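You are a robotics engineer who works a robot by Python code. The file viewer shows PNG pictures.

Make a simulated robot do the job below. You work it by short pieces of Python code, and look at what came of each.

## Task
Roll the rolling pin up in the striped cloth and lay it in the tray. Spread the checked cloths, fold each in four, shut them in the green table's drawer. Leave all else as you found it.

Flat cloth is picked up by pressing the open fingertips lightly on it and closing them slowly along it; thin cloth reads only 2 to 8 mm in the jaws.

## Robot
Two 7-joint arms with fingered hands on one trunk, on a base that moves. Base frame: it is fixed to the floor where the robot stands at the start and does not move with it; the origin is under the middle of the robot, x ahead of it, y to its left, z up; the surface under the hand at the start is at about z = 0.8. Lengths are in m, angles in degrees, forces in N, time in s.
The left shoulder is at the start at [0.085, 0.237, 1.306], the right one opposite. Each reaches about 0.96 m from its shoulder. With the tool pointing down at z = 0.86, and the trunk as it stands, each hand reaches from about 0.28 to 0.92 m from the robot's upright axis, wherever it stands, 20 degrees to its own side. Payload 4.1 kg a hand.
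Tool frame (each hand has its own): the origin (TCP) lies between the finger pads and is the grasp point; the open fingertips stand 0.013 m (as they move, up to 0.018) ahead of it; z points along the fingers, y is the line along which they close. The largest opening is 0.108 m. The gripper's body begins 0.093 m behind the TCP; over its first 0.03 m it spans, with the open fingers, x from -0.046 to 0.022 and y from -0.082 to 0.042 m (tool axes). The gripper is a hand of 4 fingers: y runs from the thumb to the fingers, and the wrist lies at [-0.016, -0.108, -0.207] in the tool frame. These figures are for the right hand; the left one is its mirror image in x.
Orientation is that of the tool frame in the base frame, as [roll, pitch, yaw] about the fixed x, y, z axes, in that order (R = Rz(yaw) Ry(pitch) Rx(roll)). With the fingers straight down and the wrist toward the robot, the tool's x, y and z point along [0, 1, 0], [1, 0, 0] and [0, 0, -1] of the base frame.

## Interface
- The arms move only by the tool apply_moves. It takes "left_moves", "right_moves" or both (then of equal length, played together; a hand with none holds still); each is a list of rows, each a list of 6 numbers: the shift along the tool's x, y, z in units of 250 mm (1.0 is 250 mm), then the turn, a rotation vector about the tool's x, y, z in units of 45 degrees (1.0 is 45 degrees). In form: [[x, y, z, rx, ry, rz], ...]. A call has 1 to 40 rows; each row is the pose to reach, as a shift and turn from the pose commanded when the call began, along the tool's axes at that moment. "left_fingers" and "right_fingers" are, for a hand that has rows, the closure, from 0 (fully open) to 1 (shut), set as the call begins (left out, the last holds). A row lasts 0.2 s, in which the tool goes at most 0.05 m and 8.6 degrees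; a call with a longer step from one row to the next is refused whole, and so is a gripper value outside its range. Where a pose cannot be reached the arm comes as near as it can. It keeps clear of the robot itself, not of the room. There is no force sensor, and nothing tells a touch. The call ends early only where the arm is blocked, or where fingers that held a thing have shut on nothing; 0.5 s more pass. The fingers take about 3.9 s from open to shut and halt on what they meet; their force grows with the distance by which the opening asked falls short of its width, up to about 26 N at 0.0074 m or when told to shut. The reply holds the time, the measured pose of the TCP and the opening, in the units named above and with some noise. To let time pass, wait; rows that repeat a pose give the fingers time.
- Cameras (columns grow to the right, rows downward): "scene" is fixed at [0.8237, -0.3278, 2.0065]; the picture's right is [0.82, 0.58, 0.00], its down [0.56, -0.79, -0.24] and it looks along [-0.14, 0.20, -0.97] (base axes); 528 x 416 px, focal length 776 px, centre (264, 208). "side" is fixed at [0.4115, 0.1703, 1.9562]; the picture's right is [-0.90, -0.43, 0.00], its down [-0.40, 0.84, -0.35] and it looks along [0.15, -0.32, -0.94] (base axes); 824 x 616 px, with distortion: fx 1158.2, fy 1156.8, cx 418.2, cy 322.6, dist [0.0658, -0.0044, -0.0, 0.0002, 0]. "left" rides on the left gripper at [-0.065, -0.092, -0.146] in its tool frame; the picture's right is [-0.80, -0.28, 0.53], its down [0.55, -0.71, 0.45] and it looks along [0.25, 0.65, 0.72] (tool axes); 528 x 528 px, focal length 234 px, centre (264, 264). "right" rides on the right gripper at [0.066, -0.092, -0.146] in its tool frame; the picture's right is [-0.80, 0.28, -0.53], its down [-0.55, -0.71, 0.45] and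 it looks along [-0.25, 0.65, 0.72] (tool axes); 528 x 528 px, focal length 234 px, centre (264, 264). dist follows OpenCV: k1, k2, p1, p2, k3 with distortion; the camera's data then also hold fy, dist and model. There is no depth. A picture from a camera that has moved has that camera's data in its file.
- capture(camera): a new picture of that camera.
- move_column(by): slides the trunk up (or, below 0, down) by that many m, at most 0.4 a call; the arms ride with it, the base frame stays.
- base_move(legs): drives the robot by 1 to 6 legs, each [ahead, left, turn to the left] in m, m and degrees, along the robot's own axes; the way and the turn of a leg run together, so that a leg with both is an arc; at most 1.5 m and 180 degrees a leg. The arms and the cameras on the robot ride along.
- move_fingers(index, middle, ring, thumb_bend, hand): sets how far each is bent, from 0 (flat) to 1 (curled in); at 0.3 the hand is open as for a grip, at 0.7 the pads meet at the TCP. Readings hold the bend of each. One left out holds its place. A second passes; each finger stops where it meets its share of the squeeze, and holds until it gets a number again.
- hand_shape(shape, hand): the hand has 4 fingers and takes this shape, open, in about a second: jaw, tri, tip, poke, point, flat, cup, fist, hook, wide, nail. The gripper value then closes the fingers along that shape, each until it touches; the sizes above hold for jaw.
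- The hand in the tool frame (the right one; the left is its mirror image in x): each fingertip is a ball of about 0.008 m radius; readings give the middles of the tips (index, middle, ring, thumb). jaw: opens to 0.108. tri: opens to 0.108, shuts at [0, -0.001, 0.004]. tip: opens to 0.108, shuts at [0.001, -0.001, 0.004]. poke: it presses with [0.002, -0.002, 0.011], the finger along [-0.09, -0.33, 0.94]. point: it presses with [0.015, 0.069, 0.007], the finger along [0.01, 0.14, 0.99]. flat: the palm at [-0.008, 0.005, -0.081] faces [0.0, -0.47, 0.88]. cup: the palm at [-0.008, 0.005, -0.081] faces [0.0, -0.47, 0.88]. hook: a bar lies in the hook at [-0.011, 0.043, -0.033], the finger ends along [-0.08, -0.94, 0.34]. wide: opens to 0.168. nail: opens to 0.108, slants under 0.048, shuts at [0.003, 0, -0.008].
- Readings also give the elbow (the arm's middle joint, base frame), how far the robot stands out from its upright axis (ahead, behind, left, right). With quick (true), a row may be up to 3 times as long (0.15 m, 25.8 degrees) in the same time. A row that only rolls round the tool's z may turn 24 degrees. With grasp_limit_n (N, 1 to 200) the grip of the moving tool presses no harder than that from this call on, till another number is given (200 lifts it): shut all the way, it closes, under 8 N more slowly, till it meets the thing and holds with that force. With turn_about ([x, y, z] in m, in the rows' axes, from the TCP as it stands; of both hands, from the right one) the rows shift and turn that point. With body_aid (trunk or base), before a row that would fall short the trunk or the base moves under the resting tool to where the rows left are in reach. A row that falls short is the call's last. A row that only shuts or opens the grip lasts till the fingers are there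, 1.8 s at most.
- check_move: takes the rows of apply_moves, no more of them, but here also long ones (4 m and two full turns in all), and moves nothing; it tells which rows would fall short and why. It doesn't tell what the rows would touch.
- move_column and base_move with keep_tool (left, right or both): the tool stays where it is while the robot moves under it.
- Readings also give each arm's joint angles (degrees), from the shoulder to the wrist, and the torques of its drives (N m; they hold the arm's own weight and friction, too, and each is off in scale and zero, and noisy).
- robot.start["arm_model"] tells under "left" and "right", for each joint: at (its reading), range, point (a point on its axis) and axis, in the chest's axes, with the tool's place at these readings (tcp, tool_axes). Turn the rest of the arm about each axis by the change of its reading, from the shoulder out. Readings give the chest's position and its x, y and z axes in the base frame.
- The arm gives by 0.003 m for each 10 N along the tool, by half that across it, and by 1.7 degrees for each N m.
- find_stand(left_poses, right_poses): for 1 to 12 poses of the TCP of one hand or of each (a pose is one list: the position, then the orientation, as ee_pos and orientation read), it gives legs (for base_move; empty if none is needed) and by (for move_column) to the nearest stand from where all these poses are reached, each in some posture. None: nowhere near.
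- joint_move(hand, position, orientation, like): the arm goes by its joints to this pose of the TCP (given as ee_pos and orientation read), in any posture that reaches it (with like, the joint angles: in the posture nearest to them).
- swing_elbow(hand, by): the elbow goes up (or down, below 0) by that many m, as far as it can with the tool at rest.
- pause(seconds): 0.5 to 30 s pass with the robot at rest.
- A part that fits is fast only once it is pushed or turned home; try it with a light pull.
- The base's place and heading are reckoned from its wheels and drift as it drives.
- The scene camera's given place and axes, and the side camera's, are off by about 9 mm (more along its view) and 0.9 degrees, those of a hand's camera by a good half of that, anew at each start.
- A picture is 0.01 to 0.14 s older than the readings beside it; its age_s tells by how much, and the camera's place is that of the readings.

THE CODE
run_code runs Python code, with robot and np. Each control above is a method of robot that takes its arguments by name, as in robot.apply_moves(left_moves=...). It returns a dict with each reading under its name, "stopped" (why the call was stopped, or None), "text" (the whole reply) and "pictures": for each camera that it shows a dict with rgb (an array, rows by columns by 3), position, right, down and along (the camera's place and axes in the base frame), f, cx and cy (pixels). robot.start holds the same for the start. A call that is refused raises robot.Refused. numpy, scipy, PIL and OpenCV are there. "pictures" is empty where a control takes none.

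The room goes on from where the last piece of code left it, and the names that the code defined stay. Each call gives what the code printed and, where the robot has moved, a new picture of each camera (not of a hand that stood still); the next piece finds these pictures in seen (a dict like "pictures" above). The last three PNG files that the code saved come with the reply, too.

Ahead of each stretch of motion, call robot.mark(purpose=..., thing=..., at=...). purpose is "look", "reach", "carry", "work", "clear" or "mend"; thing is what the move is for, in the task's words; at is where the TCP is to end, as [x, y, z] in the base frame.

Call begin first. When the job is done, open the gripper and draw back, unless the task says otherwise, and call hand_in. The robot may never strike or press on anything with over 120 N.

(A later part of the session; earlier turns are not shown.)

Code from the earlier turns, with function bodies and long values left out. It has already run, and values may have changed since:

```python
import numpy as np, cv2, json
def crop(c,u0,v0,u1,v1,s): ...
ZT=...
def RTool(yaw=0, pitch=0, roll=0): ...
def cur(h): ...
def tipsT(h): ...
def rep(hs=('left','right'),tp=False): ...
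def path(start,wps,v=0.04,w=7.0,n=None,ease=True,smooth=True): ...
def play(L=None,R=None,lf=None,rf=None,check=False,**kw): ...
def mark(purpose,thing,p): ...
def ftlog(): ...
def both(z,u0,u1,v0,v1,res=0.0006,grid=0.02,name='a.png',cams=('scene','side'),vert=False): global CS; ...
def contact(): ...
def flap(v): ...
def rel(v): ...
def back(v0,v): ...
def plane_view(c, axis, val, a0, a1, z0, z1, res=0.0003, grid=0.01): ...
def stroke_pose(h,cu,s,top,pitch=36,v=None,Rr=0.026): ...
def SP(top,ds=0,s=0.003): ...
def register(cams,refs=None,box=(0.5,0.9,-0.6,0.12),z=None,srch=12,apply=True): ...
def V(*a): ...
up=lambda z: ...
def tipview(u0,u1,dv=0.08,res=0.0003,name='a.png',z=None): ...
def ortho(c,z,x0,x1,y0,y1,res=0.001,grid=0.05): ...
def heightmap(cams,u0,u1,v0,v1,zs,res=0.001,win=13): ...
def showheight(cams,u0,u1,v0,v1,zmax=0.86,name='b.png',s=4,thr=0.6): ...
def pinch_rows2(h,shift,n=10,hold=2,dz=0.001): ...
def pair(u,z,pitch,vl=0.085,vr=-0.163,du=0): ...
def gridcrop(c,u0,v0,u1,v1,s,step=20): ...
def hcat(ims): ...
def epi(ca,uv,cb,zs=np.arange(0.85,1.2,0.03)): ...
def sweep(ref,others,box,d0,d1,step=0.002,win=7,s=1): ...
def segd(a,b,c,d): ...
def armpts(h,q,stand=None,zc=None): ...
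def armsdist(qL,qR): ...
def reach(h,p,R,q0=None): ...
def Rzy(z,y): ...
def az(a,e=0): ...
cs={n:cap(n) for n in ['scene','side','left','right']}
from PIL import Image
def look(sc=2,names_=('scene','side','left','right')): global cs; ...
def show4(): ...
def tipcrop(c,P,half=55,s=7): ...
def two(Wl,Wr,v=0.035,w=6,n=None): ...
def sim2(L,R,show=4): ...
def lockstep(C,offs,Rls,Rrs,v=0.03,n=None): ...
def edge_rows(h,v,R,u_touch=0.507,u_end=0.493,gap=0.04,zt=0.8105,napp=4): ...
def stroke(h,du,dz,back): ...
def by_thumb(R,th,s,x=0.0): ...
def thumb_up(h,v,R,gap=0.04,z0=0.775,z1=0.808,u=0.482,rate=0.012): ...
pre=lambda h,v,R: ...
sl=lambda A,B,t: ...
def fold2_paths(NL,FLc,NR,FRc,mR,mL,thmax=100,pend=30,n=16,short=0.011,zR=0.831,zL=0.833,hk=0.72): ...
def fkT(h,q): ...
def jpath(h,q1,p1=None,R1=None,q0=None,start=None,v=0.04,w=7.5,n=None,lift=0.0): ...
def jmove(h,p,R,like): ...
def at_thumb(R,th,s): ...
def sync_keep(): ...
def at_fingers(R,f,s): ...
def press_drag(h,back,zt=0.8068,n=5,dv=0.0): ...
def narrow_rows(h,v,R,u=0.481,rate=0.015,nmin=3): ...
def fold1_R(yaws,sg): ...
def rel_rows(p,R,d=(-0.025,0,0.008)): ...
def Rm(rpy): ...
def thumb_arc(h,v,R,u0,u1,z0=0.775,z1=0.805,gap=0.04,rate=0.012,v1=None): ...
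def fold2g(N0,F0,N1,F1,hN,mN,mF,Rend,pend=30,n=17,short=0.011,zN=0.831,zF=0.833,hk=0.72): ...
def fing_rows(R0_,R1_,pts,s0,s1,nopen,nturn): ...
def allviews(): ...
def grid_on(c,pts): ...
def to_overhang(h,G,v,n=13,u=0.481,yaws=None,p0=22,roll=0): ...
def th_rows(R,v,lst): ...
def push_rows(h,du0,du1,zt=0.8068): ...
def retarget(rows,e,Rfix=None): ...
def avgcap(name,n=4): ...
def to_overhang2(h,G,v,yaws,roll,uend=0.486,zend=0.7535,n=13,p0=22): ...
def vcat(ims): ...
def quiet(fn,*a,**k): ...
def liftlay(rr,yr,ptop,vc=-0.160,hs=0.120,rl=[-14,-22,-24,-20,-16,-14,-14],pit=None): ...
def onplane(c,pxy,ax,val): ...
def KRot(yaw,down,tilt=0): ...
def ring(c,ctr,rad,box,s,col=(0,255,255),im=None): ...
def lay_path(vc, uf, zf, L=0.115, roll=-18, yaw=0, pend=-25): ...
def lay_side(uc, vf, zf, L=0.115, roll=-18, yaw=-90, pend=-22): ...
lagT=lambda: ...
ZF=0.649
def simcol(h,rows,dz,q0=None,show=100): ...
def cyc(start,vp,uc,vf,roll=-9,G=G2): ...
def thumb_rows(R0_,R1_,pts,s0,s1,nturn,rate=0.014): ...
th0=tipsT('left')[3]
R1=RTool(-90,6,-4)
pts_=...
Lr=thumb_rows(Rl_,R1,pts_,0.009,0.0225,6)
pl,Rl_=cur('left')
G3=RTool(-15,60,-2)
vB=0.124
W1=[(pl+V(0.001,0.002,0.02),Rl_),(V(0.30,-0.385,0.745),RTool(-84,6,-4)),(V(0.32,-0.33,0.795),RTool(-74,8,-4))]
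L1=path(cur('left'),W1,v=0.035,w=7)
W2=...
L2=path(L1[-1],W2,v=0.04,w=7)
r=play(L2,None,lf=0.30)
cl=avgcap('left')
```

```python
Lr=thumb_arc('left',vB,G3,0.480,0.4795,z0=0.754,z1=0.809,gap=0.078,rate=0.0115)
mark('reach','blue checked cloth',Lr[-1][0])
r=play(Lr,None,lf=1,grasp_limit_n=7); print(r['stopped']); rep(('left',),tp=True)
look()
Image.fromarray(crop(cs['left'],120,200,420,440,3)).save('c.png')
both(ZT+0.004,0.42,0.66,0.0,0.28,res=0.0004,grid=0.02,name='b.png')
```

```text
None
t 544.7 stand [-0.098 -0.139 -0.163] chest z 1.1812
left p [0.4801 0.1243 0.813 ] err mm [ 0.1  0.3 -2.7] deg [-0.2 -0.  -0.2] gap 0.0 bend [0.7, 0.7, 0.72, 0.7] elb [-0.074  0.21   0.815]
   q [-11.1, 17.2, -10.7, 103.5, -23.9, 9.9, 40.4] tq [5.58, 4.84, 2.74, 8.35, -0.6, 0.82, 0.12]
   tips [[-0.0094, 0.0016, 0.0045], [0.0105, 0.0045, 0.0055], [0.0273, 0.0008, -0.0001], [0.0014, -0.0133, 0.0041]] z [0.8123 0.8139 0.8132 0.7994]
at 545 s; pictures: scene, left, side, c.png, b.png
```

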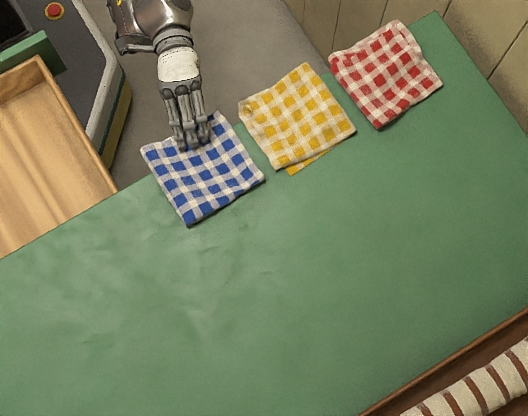

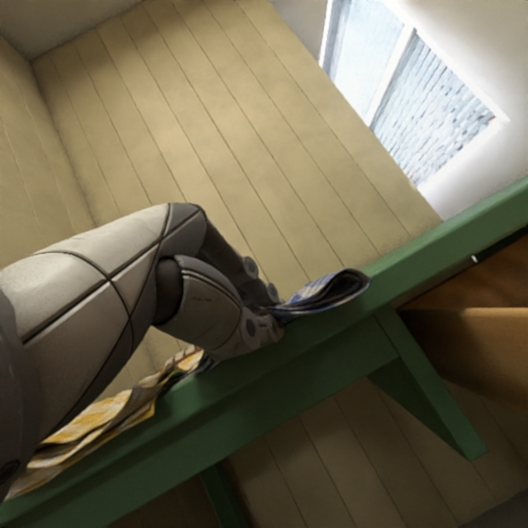

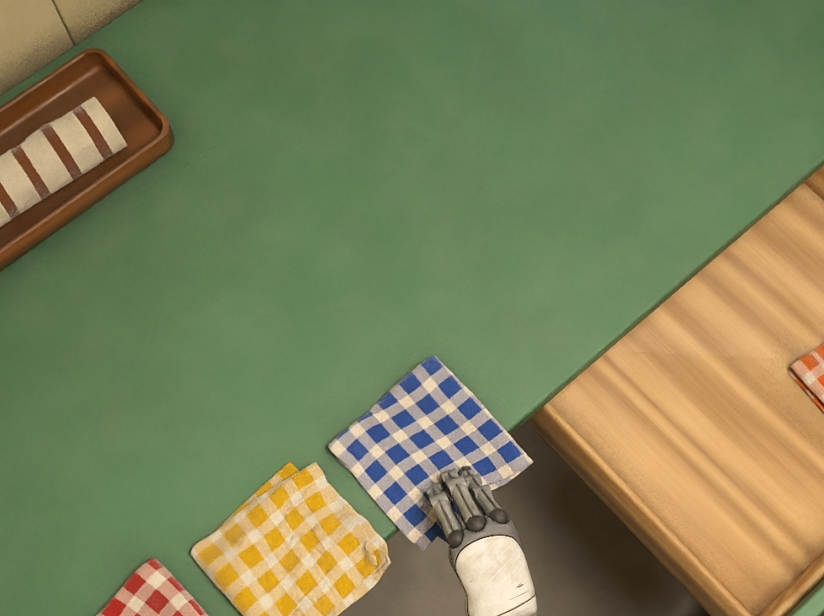

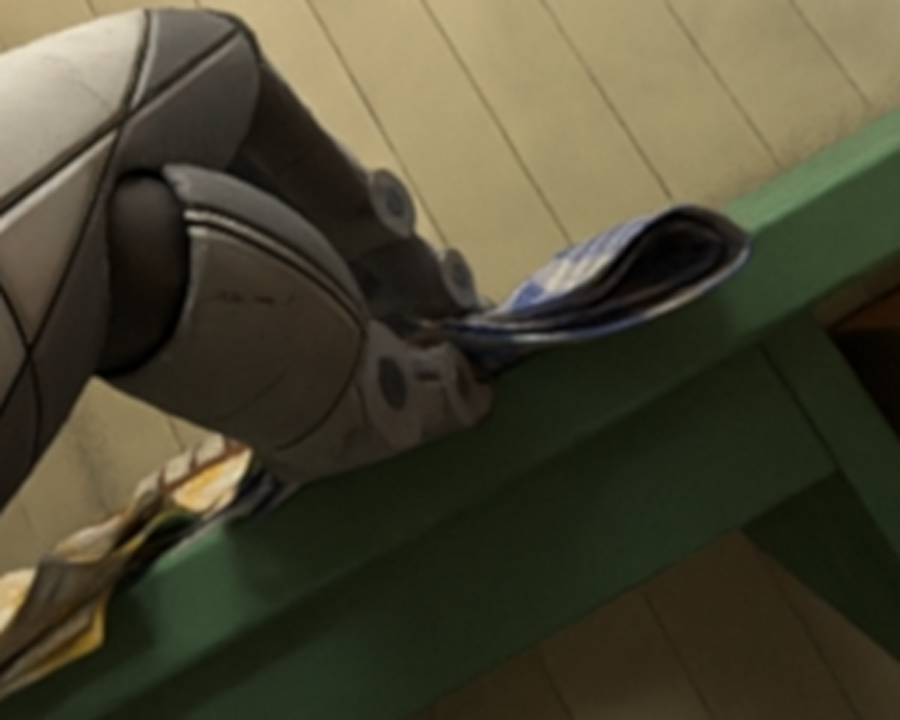

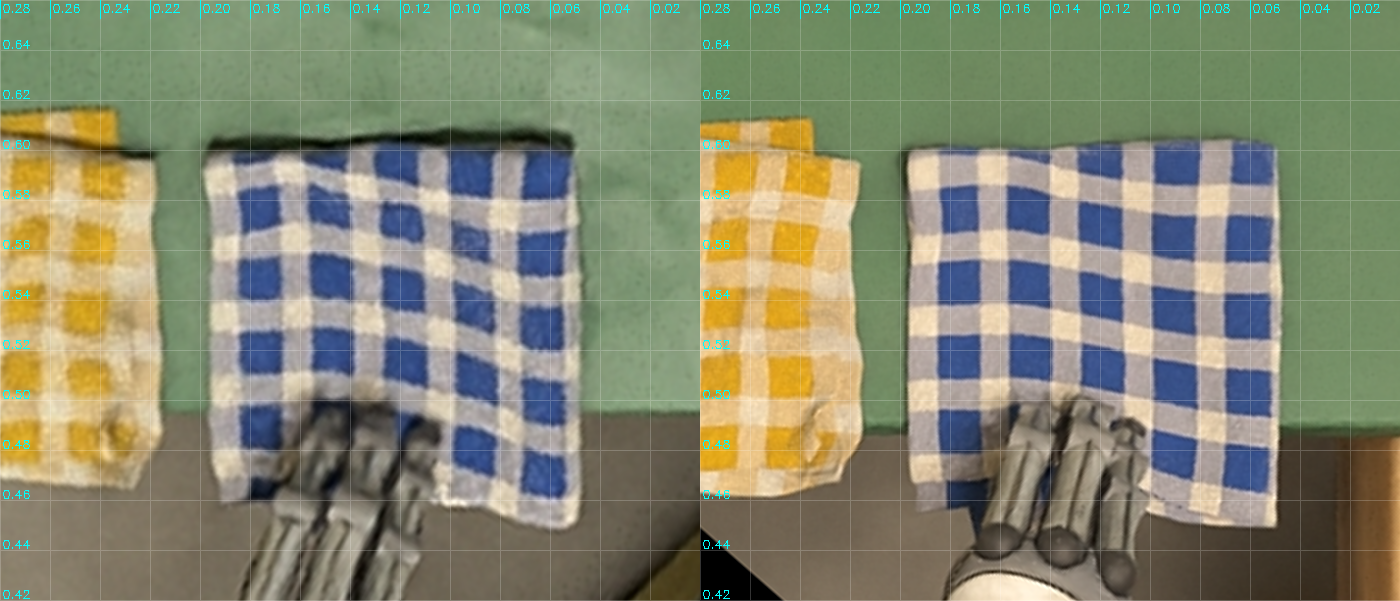

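```python
def arc_lay(uc,v0,L,drag=0.025,pend=-30,roll0=-6,roll1=3,yaw=-90,zf=None):
    zf=ZF if zf is None else zf
    W=[]
    for a,dr_,fp in ((0,0,0.0),(18,0.5,0.2),(38,0.9,0.45),(58,1.0,0.75),(76,1.0,1.0)):
        W.append((V(uc,v0-drag*dr_-L*np.sin(np.radians(a)),zf+(0.004 if a<70 else 0)+L*np.cos(np.radians(a))),RTool(yaw,-4+(pend+4)*fp,roll0+(roll1-roll0)*fp)))
    return W
pl,Rl_=cur('left')
Wc=[(V(0.488,0.122,0.86),RTool(-13,48,-4)),(V(0.498,0.112,0.922),RTool(-14,24,-8)),(V(0.47,0.06,0.95),RTool(-28,8,-9)),(V(0.425,-0.08,0.915),RTool(-65,2,-8)),(V(0.414,-0.20,0.83),RTool(-88,-2,-6)),(V(0.415,-0.222,0.795),RTool(-90,-4,-6))]
Lc=path(cur('left'),Wc,v=0.032,w=7); print(len(Lc))
for v0,pend in ((-0.23,-30),(-0.23,-22),(-0.21,-28)):
    La=path(Lc[-1],arc_lay(0.416,v0,0.12,pend=pend),v=0.02,w=5)
    r,t_=quiet(play,Lc+La,None,check=True); print(v0,pend,len(La),np.round(La[-1][0],3),t_.split('\n')[0][:250])
sim2(Lc+La,None,show=3)
```

```text
22
-0.23 -30 13 [ 0.416 -0.371  0.678] every row is in reach
-0.23 -22 13 [ 0.416 -0.371  0.678] every row is in reach
-0.21 -28 13 [ 0.416 -0.351  0.678] every row is in reach
0 [0.483 0.124 0.83 ] err 0.000 [-10  22 -13 108 -24   1  45] elb [-0.068  0.239  0.824]
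3 [0.494 0.119 0.893] err 0.000 [  4  52 -29 124  -5 -34  59] elb [0.025 0.391 0.935]
6 [0.493 0.102 0.934] err 0.000 [ 25  69 -41 131  28 -46  58] elb [0.111 0.44  1.06 ]
9 [0.463 0.044 0.949] err 0.000 [ 43  71 -50 133  54 -51  45] elb [0.17  0.428 1.114]
12 [ 0.436 -0.032  0.932] err 0.000 [ 52  63 -57 131  65 -52  29] elb [0.225 0.389 1.107]
15 [ 0.421 -0.111  0.9  ] err 0.000 [ 59  50 -64 124  73 -54  14] elb [0.284 0.322 1.091]
18 [ 0.414 -0.184  0.847] err 0.000 [ 62  37 -70 113  75 -55   2] elb [0.321 0.245 1.066]
21 [ 0.415 -0.222  0.795] err 0.000 [ 62  29 -75 103  76 -55  -6] elb [0.332 0.191 1.045]
24 [ 0.416 -0.23   0.77 ] err 0.000 [ 62  26 -77 100  73 -55  -5] elb [0.332 0.173 1.036]
27 [ 0.416 -0.283  0.76 ] err 0.000 [ 66  16 -80  92  70 -58  -1] elb [0.342 0.105 1.038]
30 [ 0.416 -0.327  0.729] err 0.000 [ 69   5 -84  79  68 -61  -1] elb [0.334 0.026 1.037]
33 [ 0.416 -0.35   0.684] err 0.000 [ 69  -6 -89  63  69 -62  -5] elb [ 0.307 -0.044  1.027]
34 [ 0.416 -0.351  0.678] err 0.000 [ 69  -8 -90  60  69 -62  -5] elb [ 0.302 -0.051  1.025]
min arm dist 0.345
at 545 s; pictures: scene, side
```

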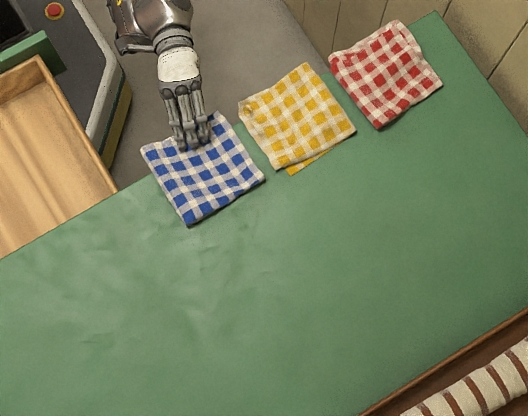

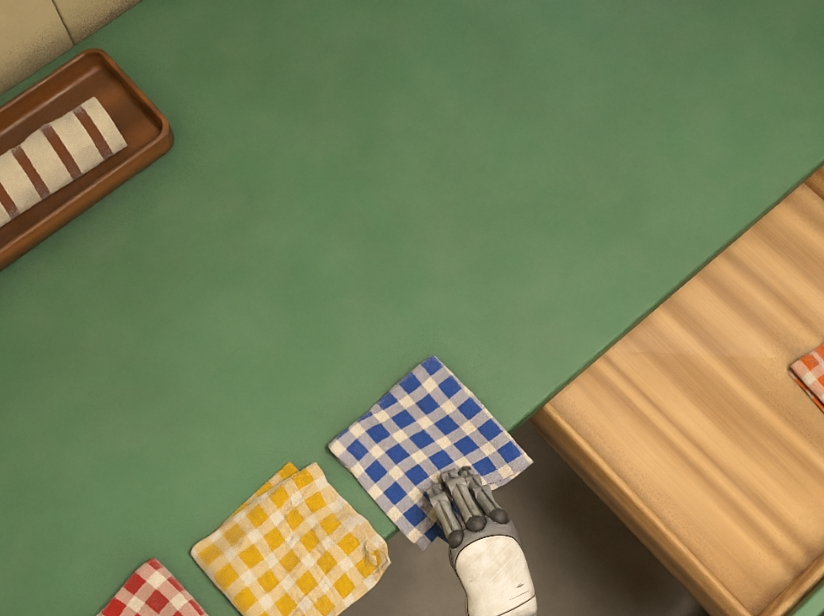

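```python
mark('carry','blue checked cloth',Lc[-1][0])
r=play(Lc,None,lf=1,grasp_limit_n=12); print(r['stopped']); rep(('left',),tp=True)
look(); cl=avgcap('left')
Image.fromarray(hcat([crop(cl,130,170,450,490,3),crop(cs['side'],600,220,824,480,4)])).save('c.png')
```

```text
None
t 549.8 stand [-0.098 -0.138 -0.163] chest z 1.1814
left p [ 0.4149 -0.221   0.7929] err mm [-0.1  1.  -2.1] deg [-0.2  0.3 -0.1] gap 0.0 bend [0.7, 0.7, 0.72, 0.7] elb [0.333 0.194 1.039]
   q [61.7, 28.2, -74.1, 103.5, 75.2, -55.3, -5.7] tq [23.47, 4.89, 9.19, 3.4, -0.9, 0.81, 0.23]
   tips [[-0.01, 0.002, 0.0048], [0.0084, 0.004, 0.006], [0.0273, 0.0008, -0.0001], [0.0001, -0.0109, 0.0041]] z [0.7891 0.7858 0.79   0.7895]
at 550 s; pictures: scene, left, side, c.png
```

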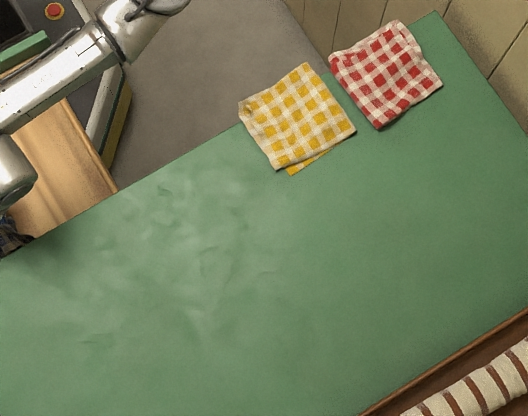

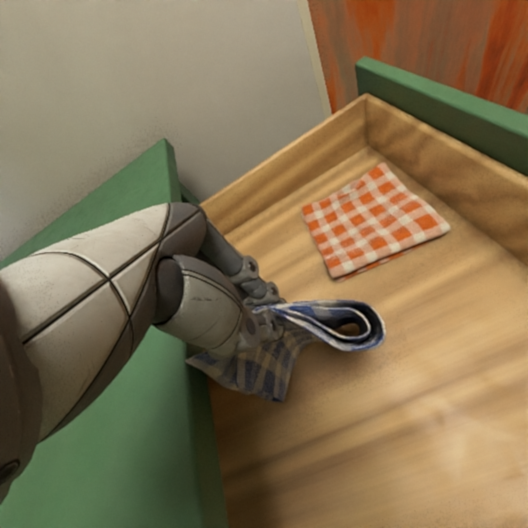

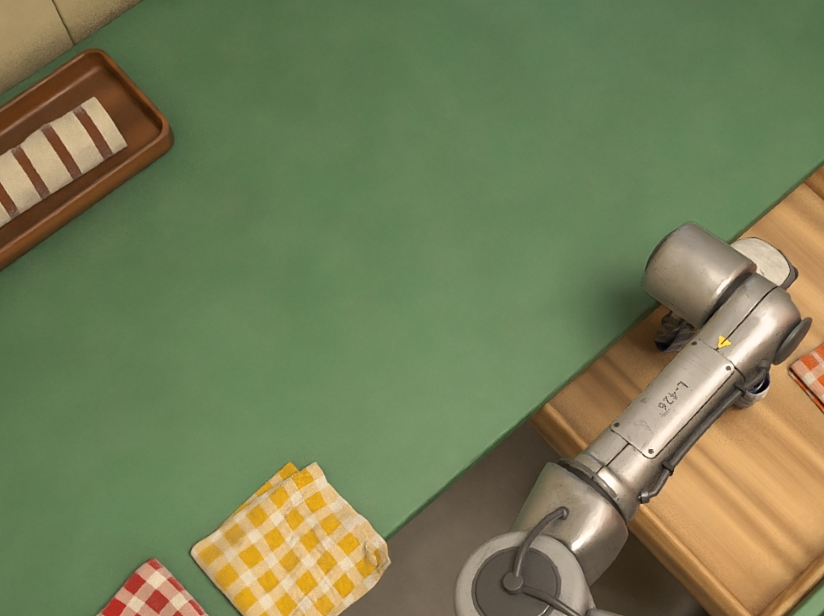

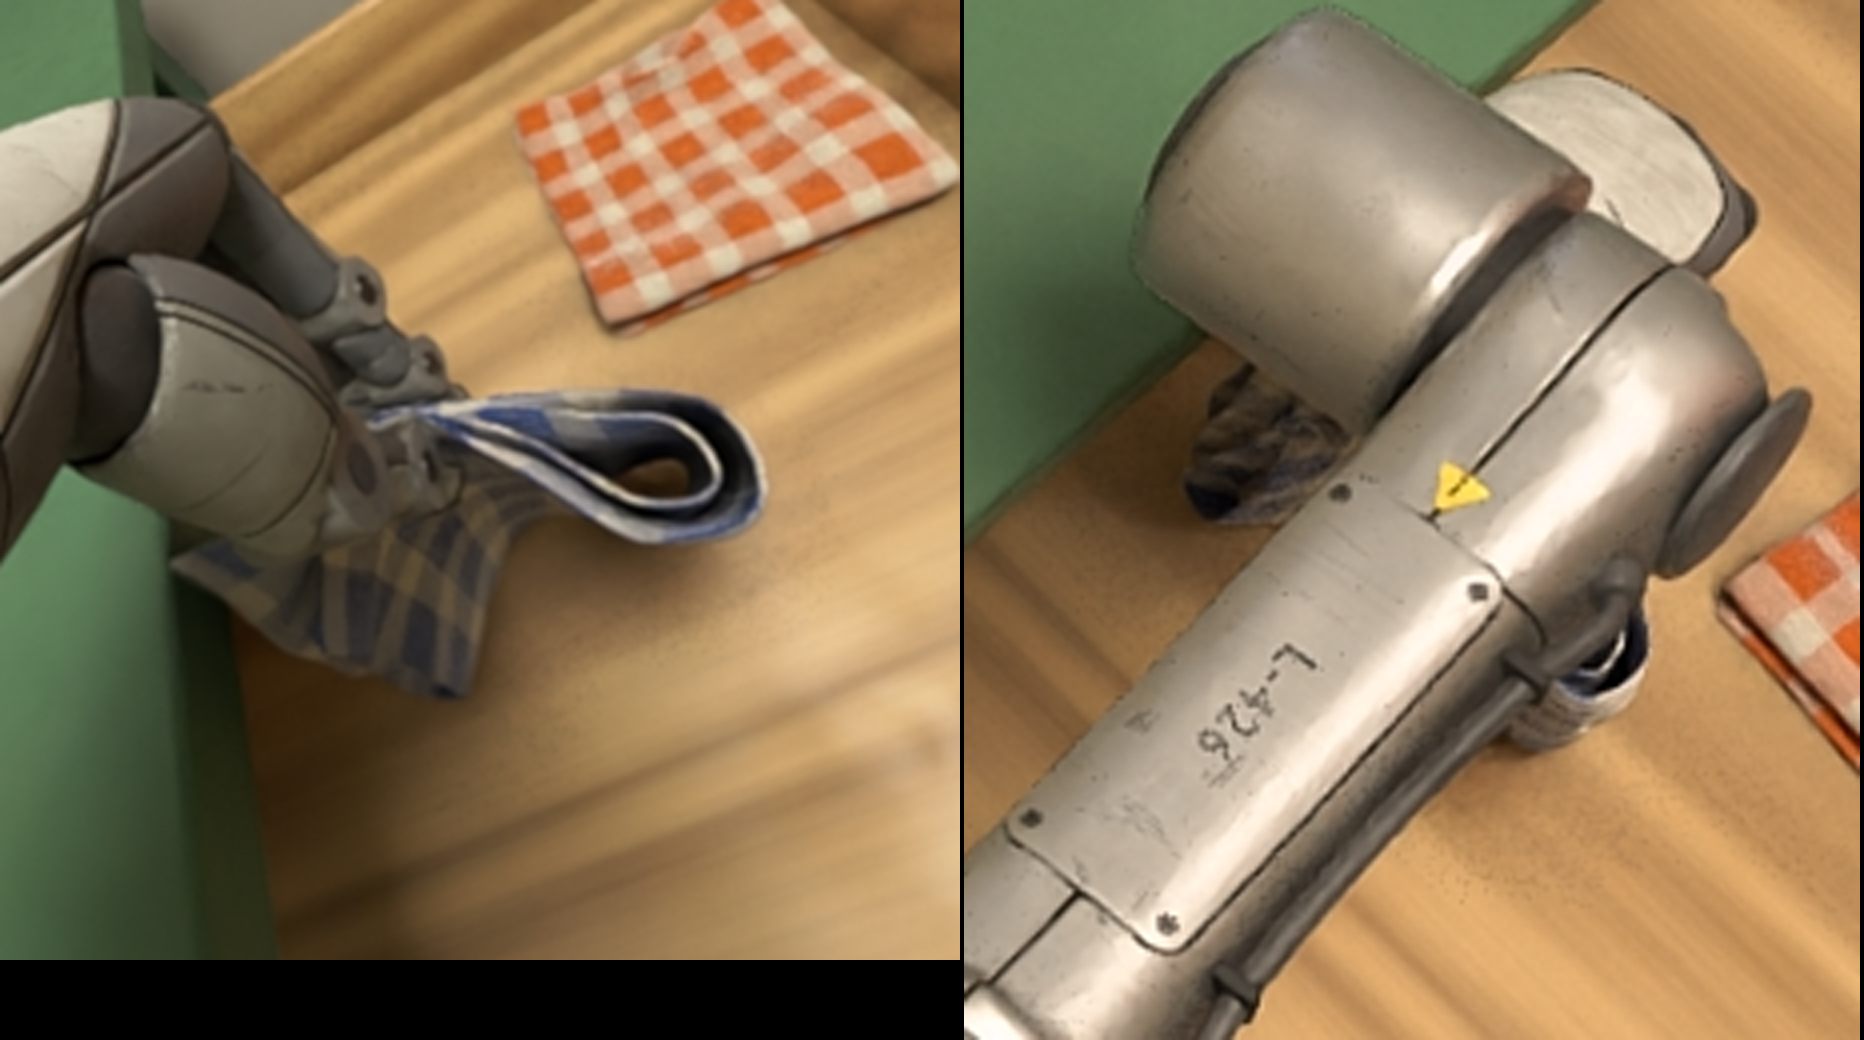

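```python
Wa=arc_lay(0.416,-0.230,0.12,pend=-30,roll1=4)
Wa=[(V(u_,p[1],p[2]+0.0015),R_) for (p,R_),u_ in zip(Wa,(0.417,0.421,0.425,0.426,0.426))]
La=path(cur('left'),Wa,v=0.02,w=5)
r=play(La,None,check=True)
if 'every row is in reach' in r['text']:
    mark('carry','blue checked cloth',La[-1][0])
    r=play(La,None); print(r['stopped']); rep(('left',),tp=True)
    look(); cl=avgcap('left')
    Image.fromarray(hcat([crop(cl,150,220,450,528,3),ortho(cl,ZF+0.016,0.29,0.53,-0.47,-0.19,0.0003,0.02)])).save('c.png')
```

```text
every row is in reach
left fingertips at the last pose, as now bent (base frame): [[0.235, -0.511, 0.673], [0.252, -0.52, 0.672], [0.268, -0.528, 0.68], [0.248, -0.505, 0.68]]
None
t 553.7 stand [-0.098 -0.138 -0.163] chest z 1.1811
left p [ 0.4258 -0.3709  0.6781] err mm [-0.2  0.5 -1.4] deg [-0.1  0.1  0. ] gap 0.0 bend [0.7, 0.7, 0.72, 0.7] elb [ 0.288 -0.09   1.036]
   q [72.3, -14.7, -92.3, 49.6, 73.9, -61.1, -9.3] tq [22.5, -0.94, 5.97, 0.75, -1.04, 0.36, 0.08]
   tips [[-0.01, 0.002, 0.0048], [0.0084, 0.004, 0.006], [0.0273, 0.0008, -0.0001], [-0.0006, -0.011, 0.004]] z [0.6724 0.6714 0.6794 0.6801]
at 554 s; pictures: scene, left, side, c.png
```

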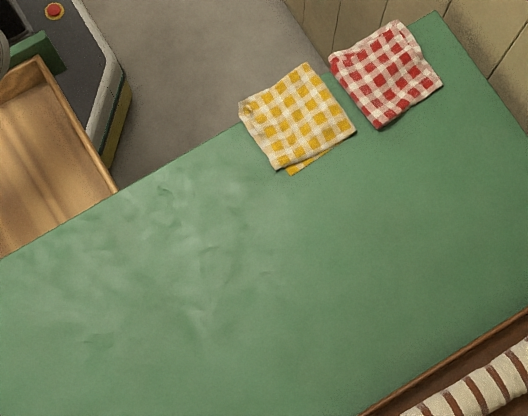

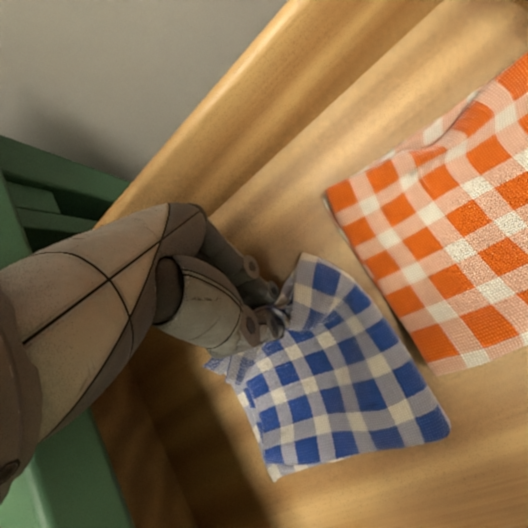

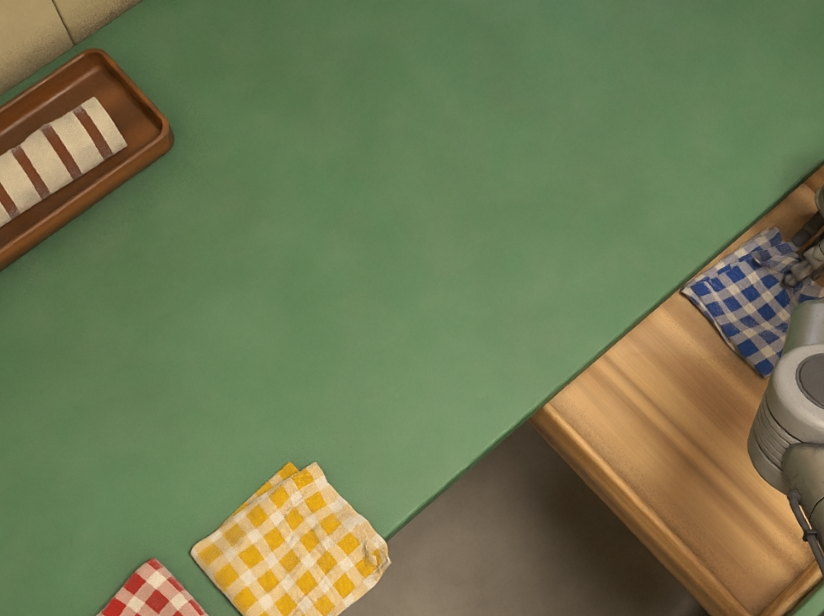

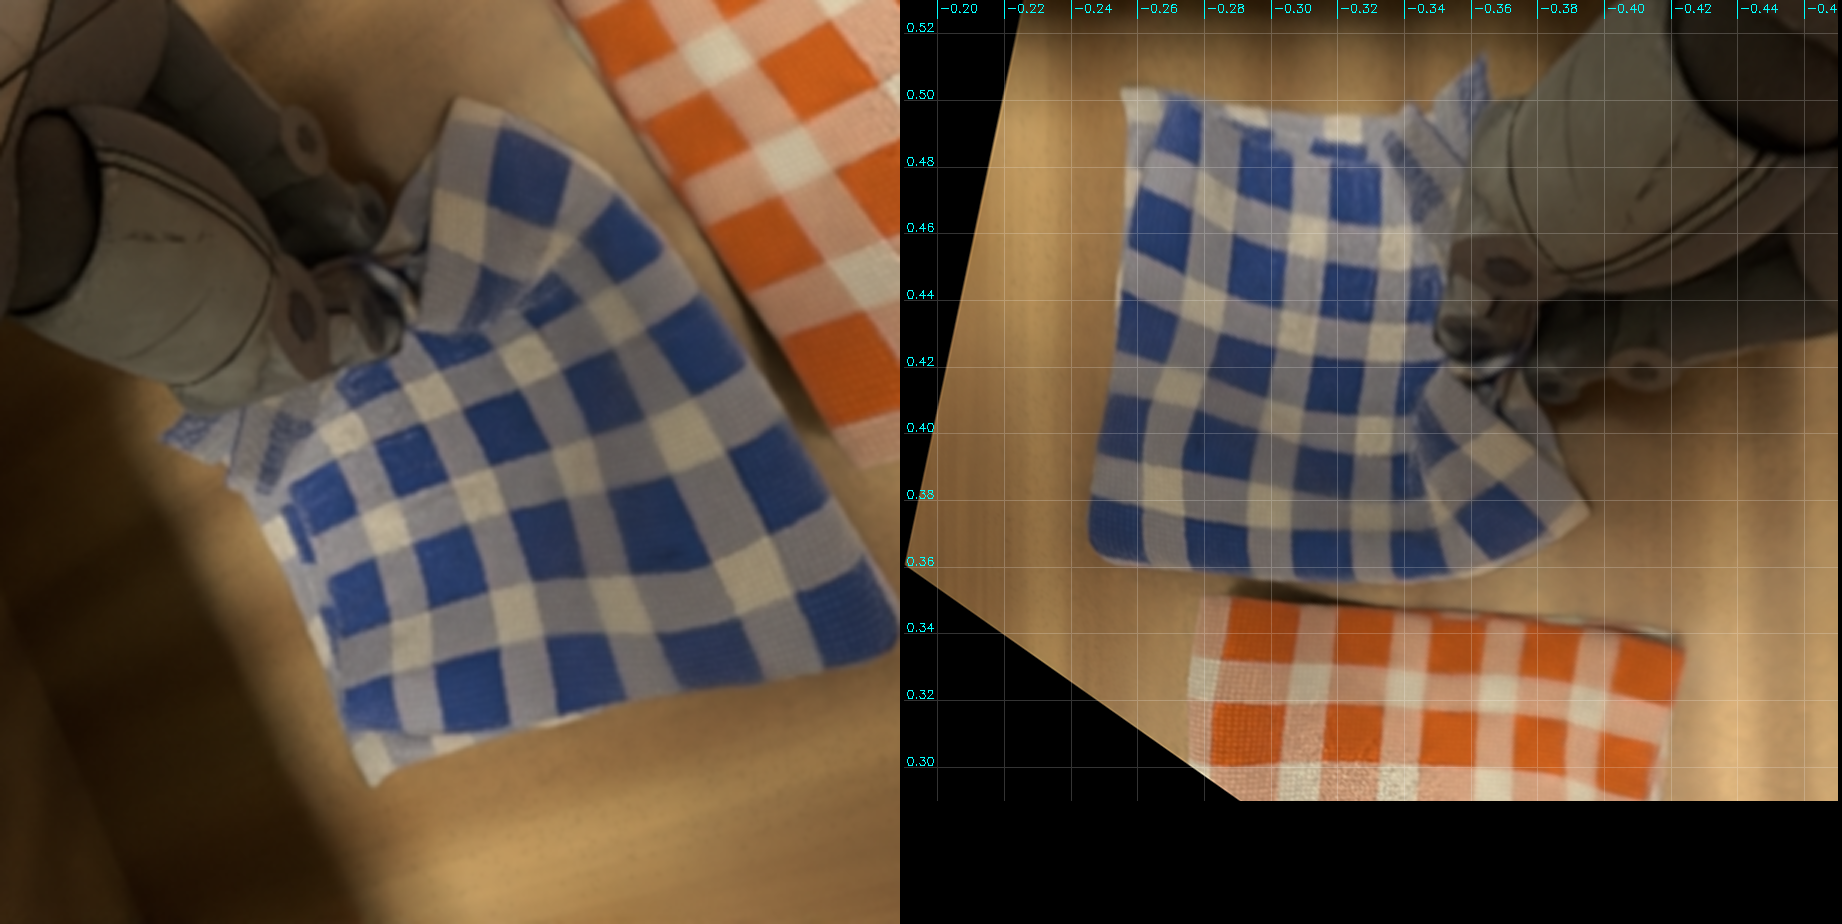

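```python
pl,Rl_=cur('left'); th0=tipsT('left')[3]; print(th0)
R1=RTool(-90,6,5)
dd=[(0,-0.004,0.000),(0.001,-0.007,-0.001),(0.002,-0.011,-0.003),(0.003,-0.015,-0.005),(0.004,-0.019,-0.0065),(0.005,-0.022,-0.008)]
Lr=thumb_rows(Rl_,R1,[th0+V(*d) for d in dd],0.009,0.0225,6)
pe=Lr[-1][0]
L1=path(Lr[-1],[(pe+V(-0.002,0.0,0.02),R1),(V(0.41,-0.385,0.745),RTool(-86,6,3)),(V(0.395,-0.32,0.80),RTool(-78,8,0))],v=0.035,w=7)
r=play(Lr+L1,None,check=True)
if 'every row is in reach' in r['text']:
    mark('clear','blue checked cloth',Lr[-1][0])
    r=play(Lr,None,lf=0.73); print(r['stopped']); rep(('left',),tp=True)
    look(); cl=avgcap('left')
    Image.fromarray(hcat([crop(cl,150,220,450,528,3),ortho(cs['side'],ZF+0.014,0.29,0.53,-0.47,-0.19,0.0003,0.02)])).save('c.png')
```

```text
[ 0.4255 -0.3594  0.6801]
every row is in reach
left fingertips at the last pose, as now bent (base frame): [[0.225, -0.456, 0.795], [0.244, -0.462, 0.793], [0.262, -0.462, 0.799], [0.237, -0.445, 0.793]]
None
t 555.7 stand [-0.098 -0.139 -0.163] chest z 1.1818
left p [ 0.4306 -0.4028  0.6765] err mm [ 0.4  0.6 -0.9] deg [-0.3 -0.   0.1] gap 0.0306 bend [0.6, 0.59, 0.59, 0.58] elb [0.311 0.028 0.99 ]
   q [61.7, 2.3, -89.9, 70.6, 60.4, -27.3, -3.8] tq [22.06, -0.92, 7.46, 3.54, -0.92, 0.83, 0.11]
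   tips [[-0.0077, 0.0224, 0.0037], [0.0088, 0.0223, 0.0045], [0.0272, 0.0232, 0.0001], [0.0015, -0.0231, 0.0022]] z [0.6746 0.6752 0.6813 0.6719]
at 556 s; pictures: scene, left, side, c.png
```

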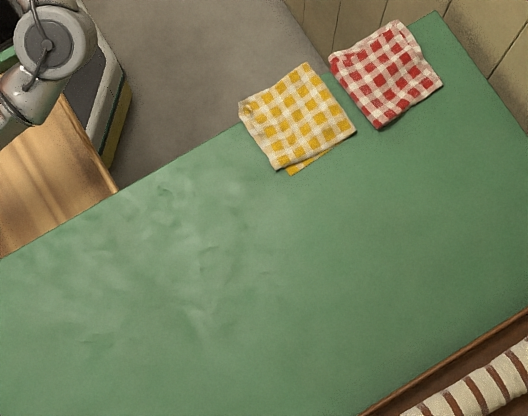

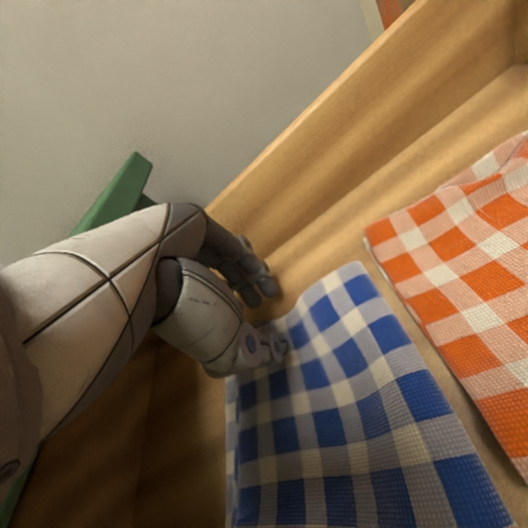

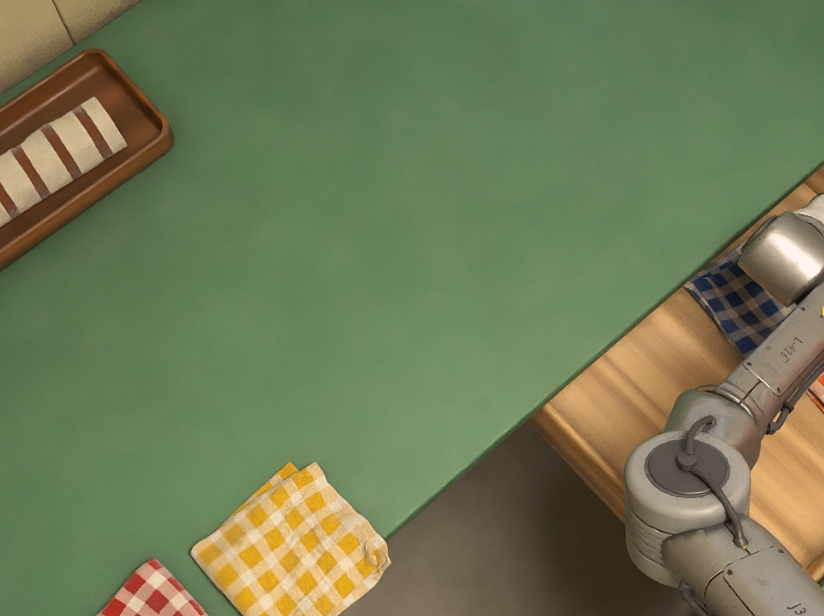

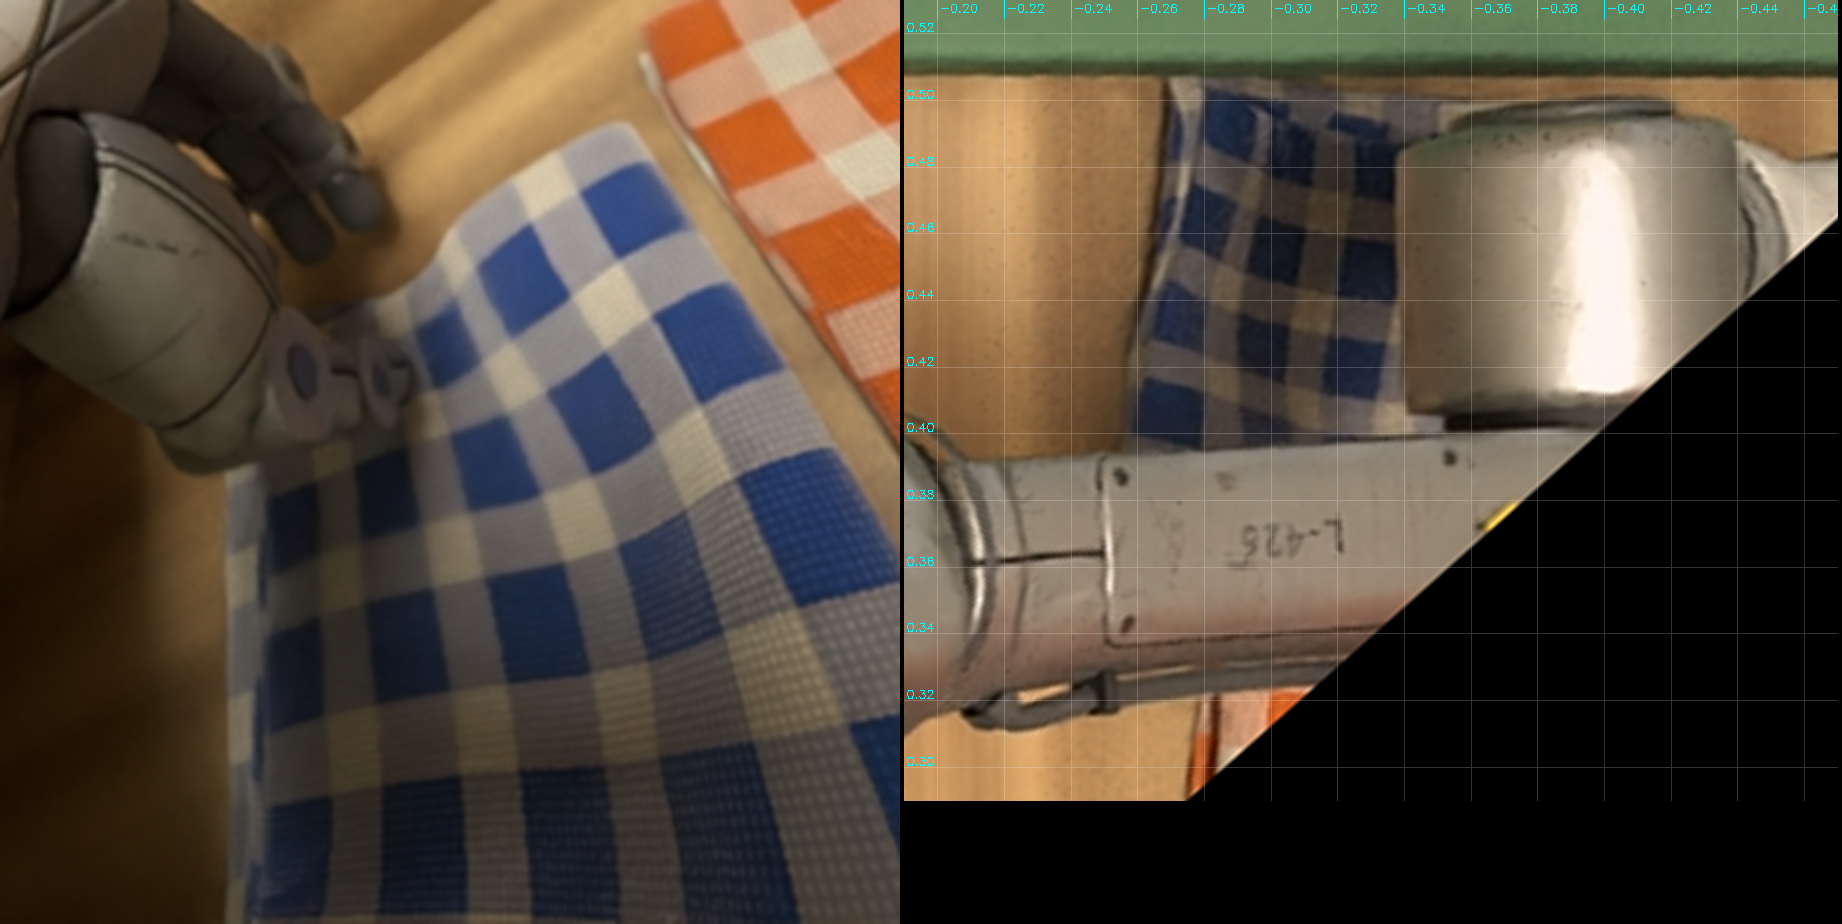

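```python
pl,Rl_=cur('left'); vY=0.291
W2=[(pl+V(-0.002,0.0,0.02),Rl_),(V(0.41,-0.385,0.745),RTool(-86,6,3)),(V(0.39,-0.30,0.81),RTool(-76,8,0)),(V(0.385,-0.08,0.868),RTool(-48,24,-3)),(V(0.405,0.18,0.865),RTool(-24,46,-3)),
    (by_thumb(RTool(-17,56,-2),V(0.425,vY-0.003,0.787),0.044),RTool(-17,56,-2)),(by_thumb(G3,V(0.442,vY,0.759),0.044),G3),(by_thumb(G3,V(0.479,vY,0.758),0.044),G3)]
L2=path(cur('left'),W2,v=0.042,w=7); print(len(L2))
sim2(L2,None,show=3)
r=play(L2,None,check=True)
if 'every row is in reach' in r['text']:
    mark('reach','yellow checked cloth',L2[-1][0])
    r=play(L2[:3],None); r=play(L2[3:],None,lf=0.335) if False else None
```

```text
23
0 [ 0.428 -0.403  0.699] err 0.000 [ 63   4 -89  74  60 -30  -1] elb [0.317 0.033 1.001]
3 [ 0.395 -0.338  0.789] err 0.000 [ 59  18 -81 102  43 -44  22] elb [0.322 0.131 1.003]
6 [ 0.387 -0.23   0.838] err 0.000 [ 48  34 -74 122  29 -49  35] elb [0.273 0.25  0.982]
9 [ 0.385 -0.114  0.866] err 0.000 [ 32  49 -63 134  15 -45  43] elb [0.174 0.354 0.97 ]
12 [0.387 0.006 0.868] err 0.000 [  8  59 -46 135   1 -29  48] elb [0.039 0.416 0.972]
15 [0.398 0.125 0.866] err 0.000 [-14  56 -23 127  -6  -9  50] elb [-0.078  0.41   0.958]
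18 [0.421 0.241 0.853] err 0.000 [-20  46  -8 112  -5   9  47] elb [-0.119  0.372  0.924]
21 [0.484 0.286 0.798] err 0.000 [-10  34  -6  90  -4  24  37] elb [-0.063  0.314  0.863]
22 [0.498 0.286 0.798] err 0.000 [-8 34 -6 89 -3 24 37] elb [-0.049  0.314  0.862]
min arm dist 0.338
every row is in reach
left fingertips at the last pose, as now bent (base frame): [[0.575, 0.046, 0.811], [0.586, 0.06, 0.811], [0.595, 0.075, 0.813], [0.562, 0.067, 0.772]]
at 557 s; pictures: scene, left, side
```

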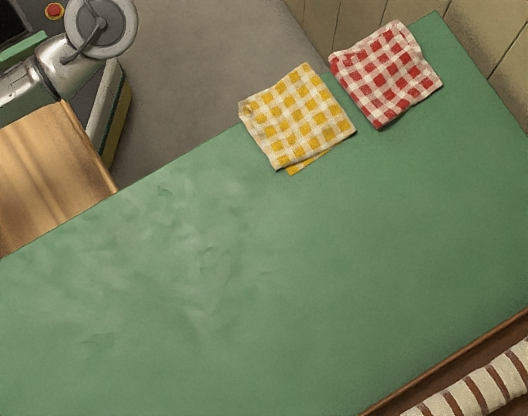

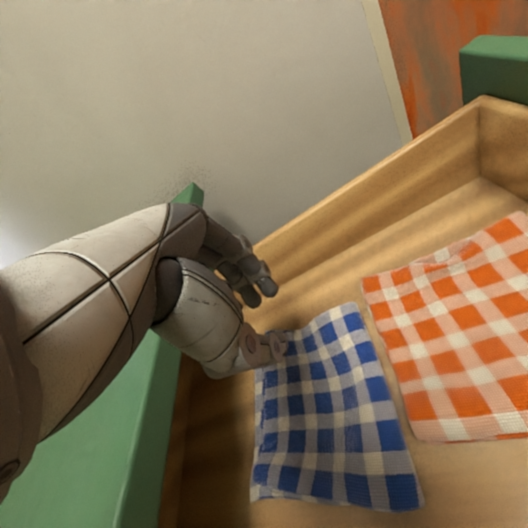

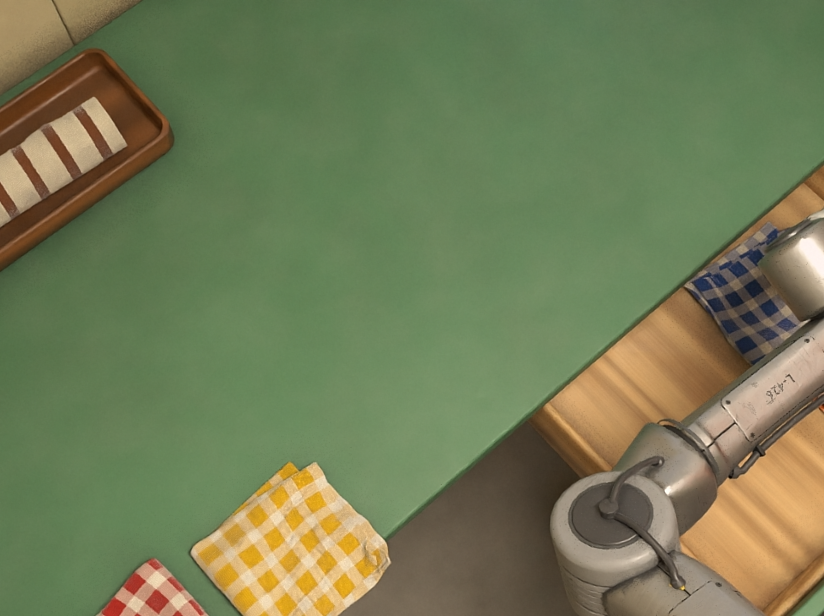

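```python
r=play(L2[3:],None,lf=0.335); print(r['stopped']); rep(('left',),tp=True)
look(); cl=avgcap('left')
Image.fromarray(hcat([plane_view(cl,'u',0.47,0.19,0.41,0.73,0.85,0.00022),ortho(cs['scene'],ZT+0.004,0.43,0.64,0.19,0.41,0.0003,0.01)])).save('a.png')
Image.fromarray(ortho(avgcap('side'),ZF+0.012,0.29,0.53,-0.47,-0.19,0.0003,0.02)).save('b.png')
```

```text
None
t 561.3 stand [-0.098 -0.138 -0.163] chest z 1.1806
left p [0.4985 0.2872 0.7933] err mm [ 0.8  1.1 -4.3] deg [-0.3  0.2 -0.1] gap 0.072 bend [0.44, 0.44, 0.44, 0.43] elb [-0.049  0.324  0.866]
   q [-7.9, 35.8, -8.6, 90.0, 2.6, 22.9, 32.7] tq [7.27, 12.14, 5.95, 7.6, -0.7, 1.0, 0.17]
   tips [[-0.0098, 0.0437, 0.0037], [0.0094, 0.0431, 0.0044], [0.0272, 0.0446, 0.0006], [0.0049, -0.0436, 0.0029]] z [0.8295 0.8282 0.831  0.754 ]
at 561 s; pictures: scene, left, side, a.png, b.png
```

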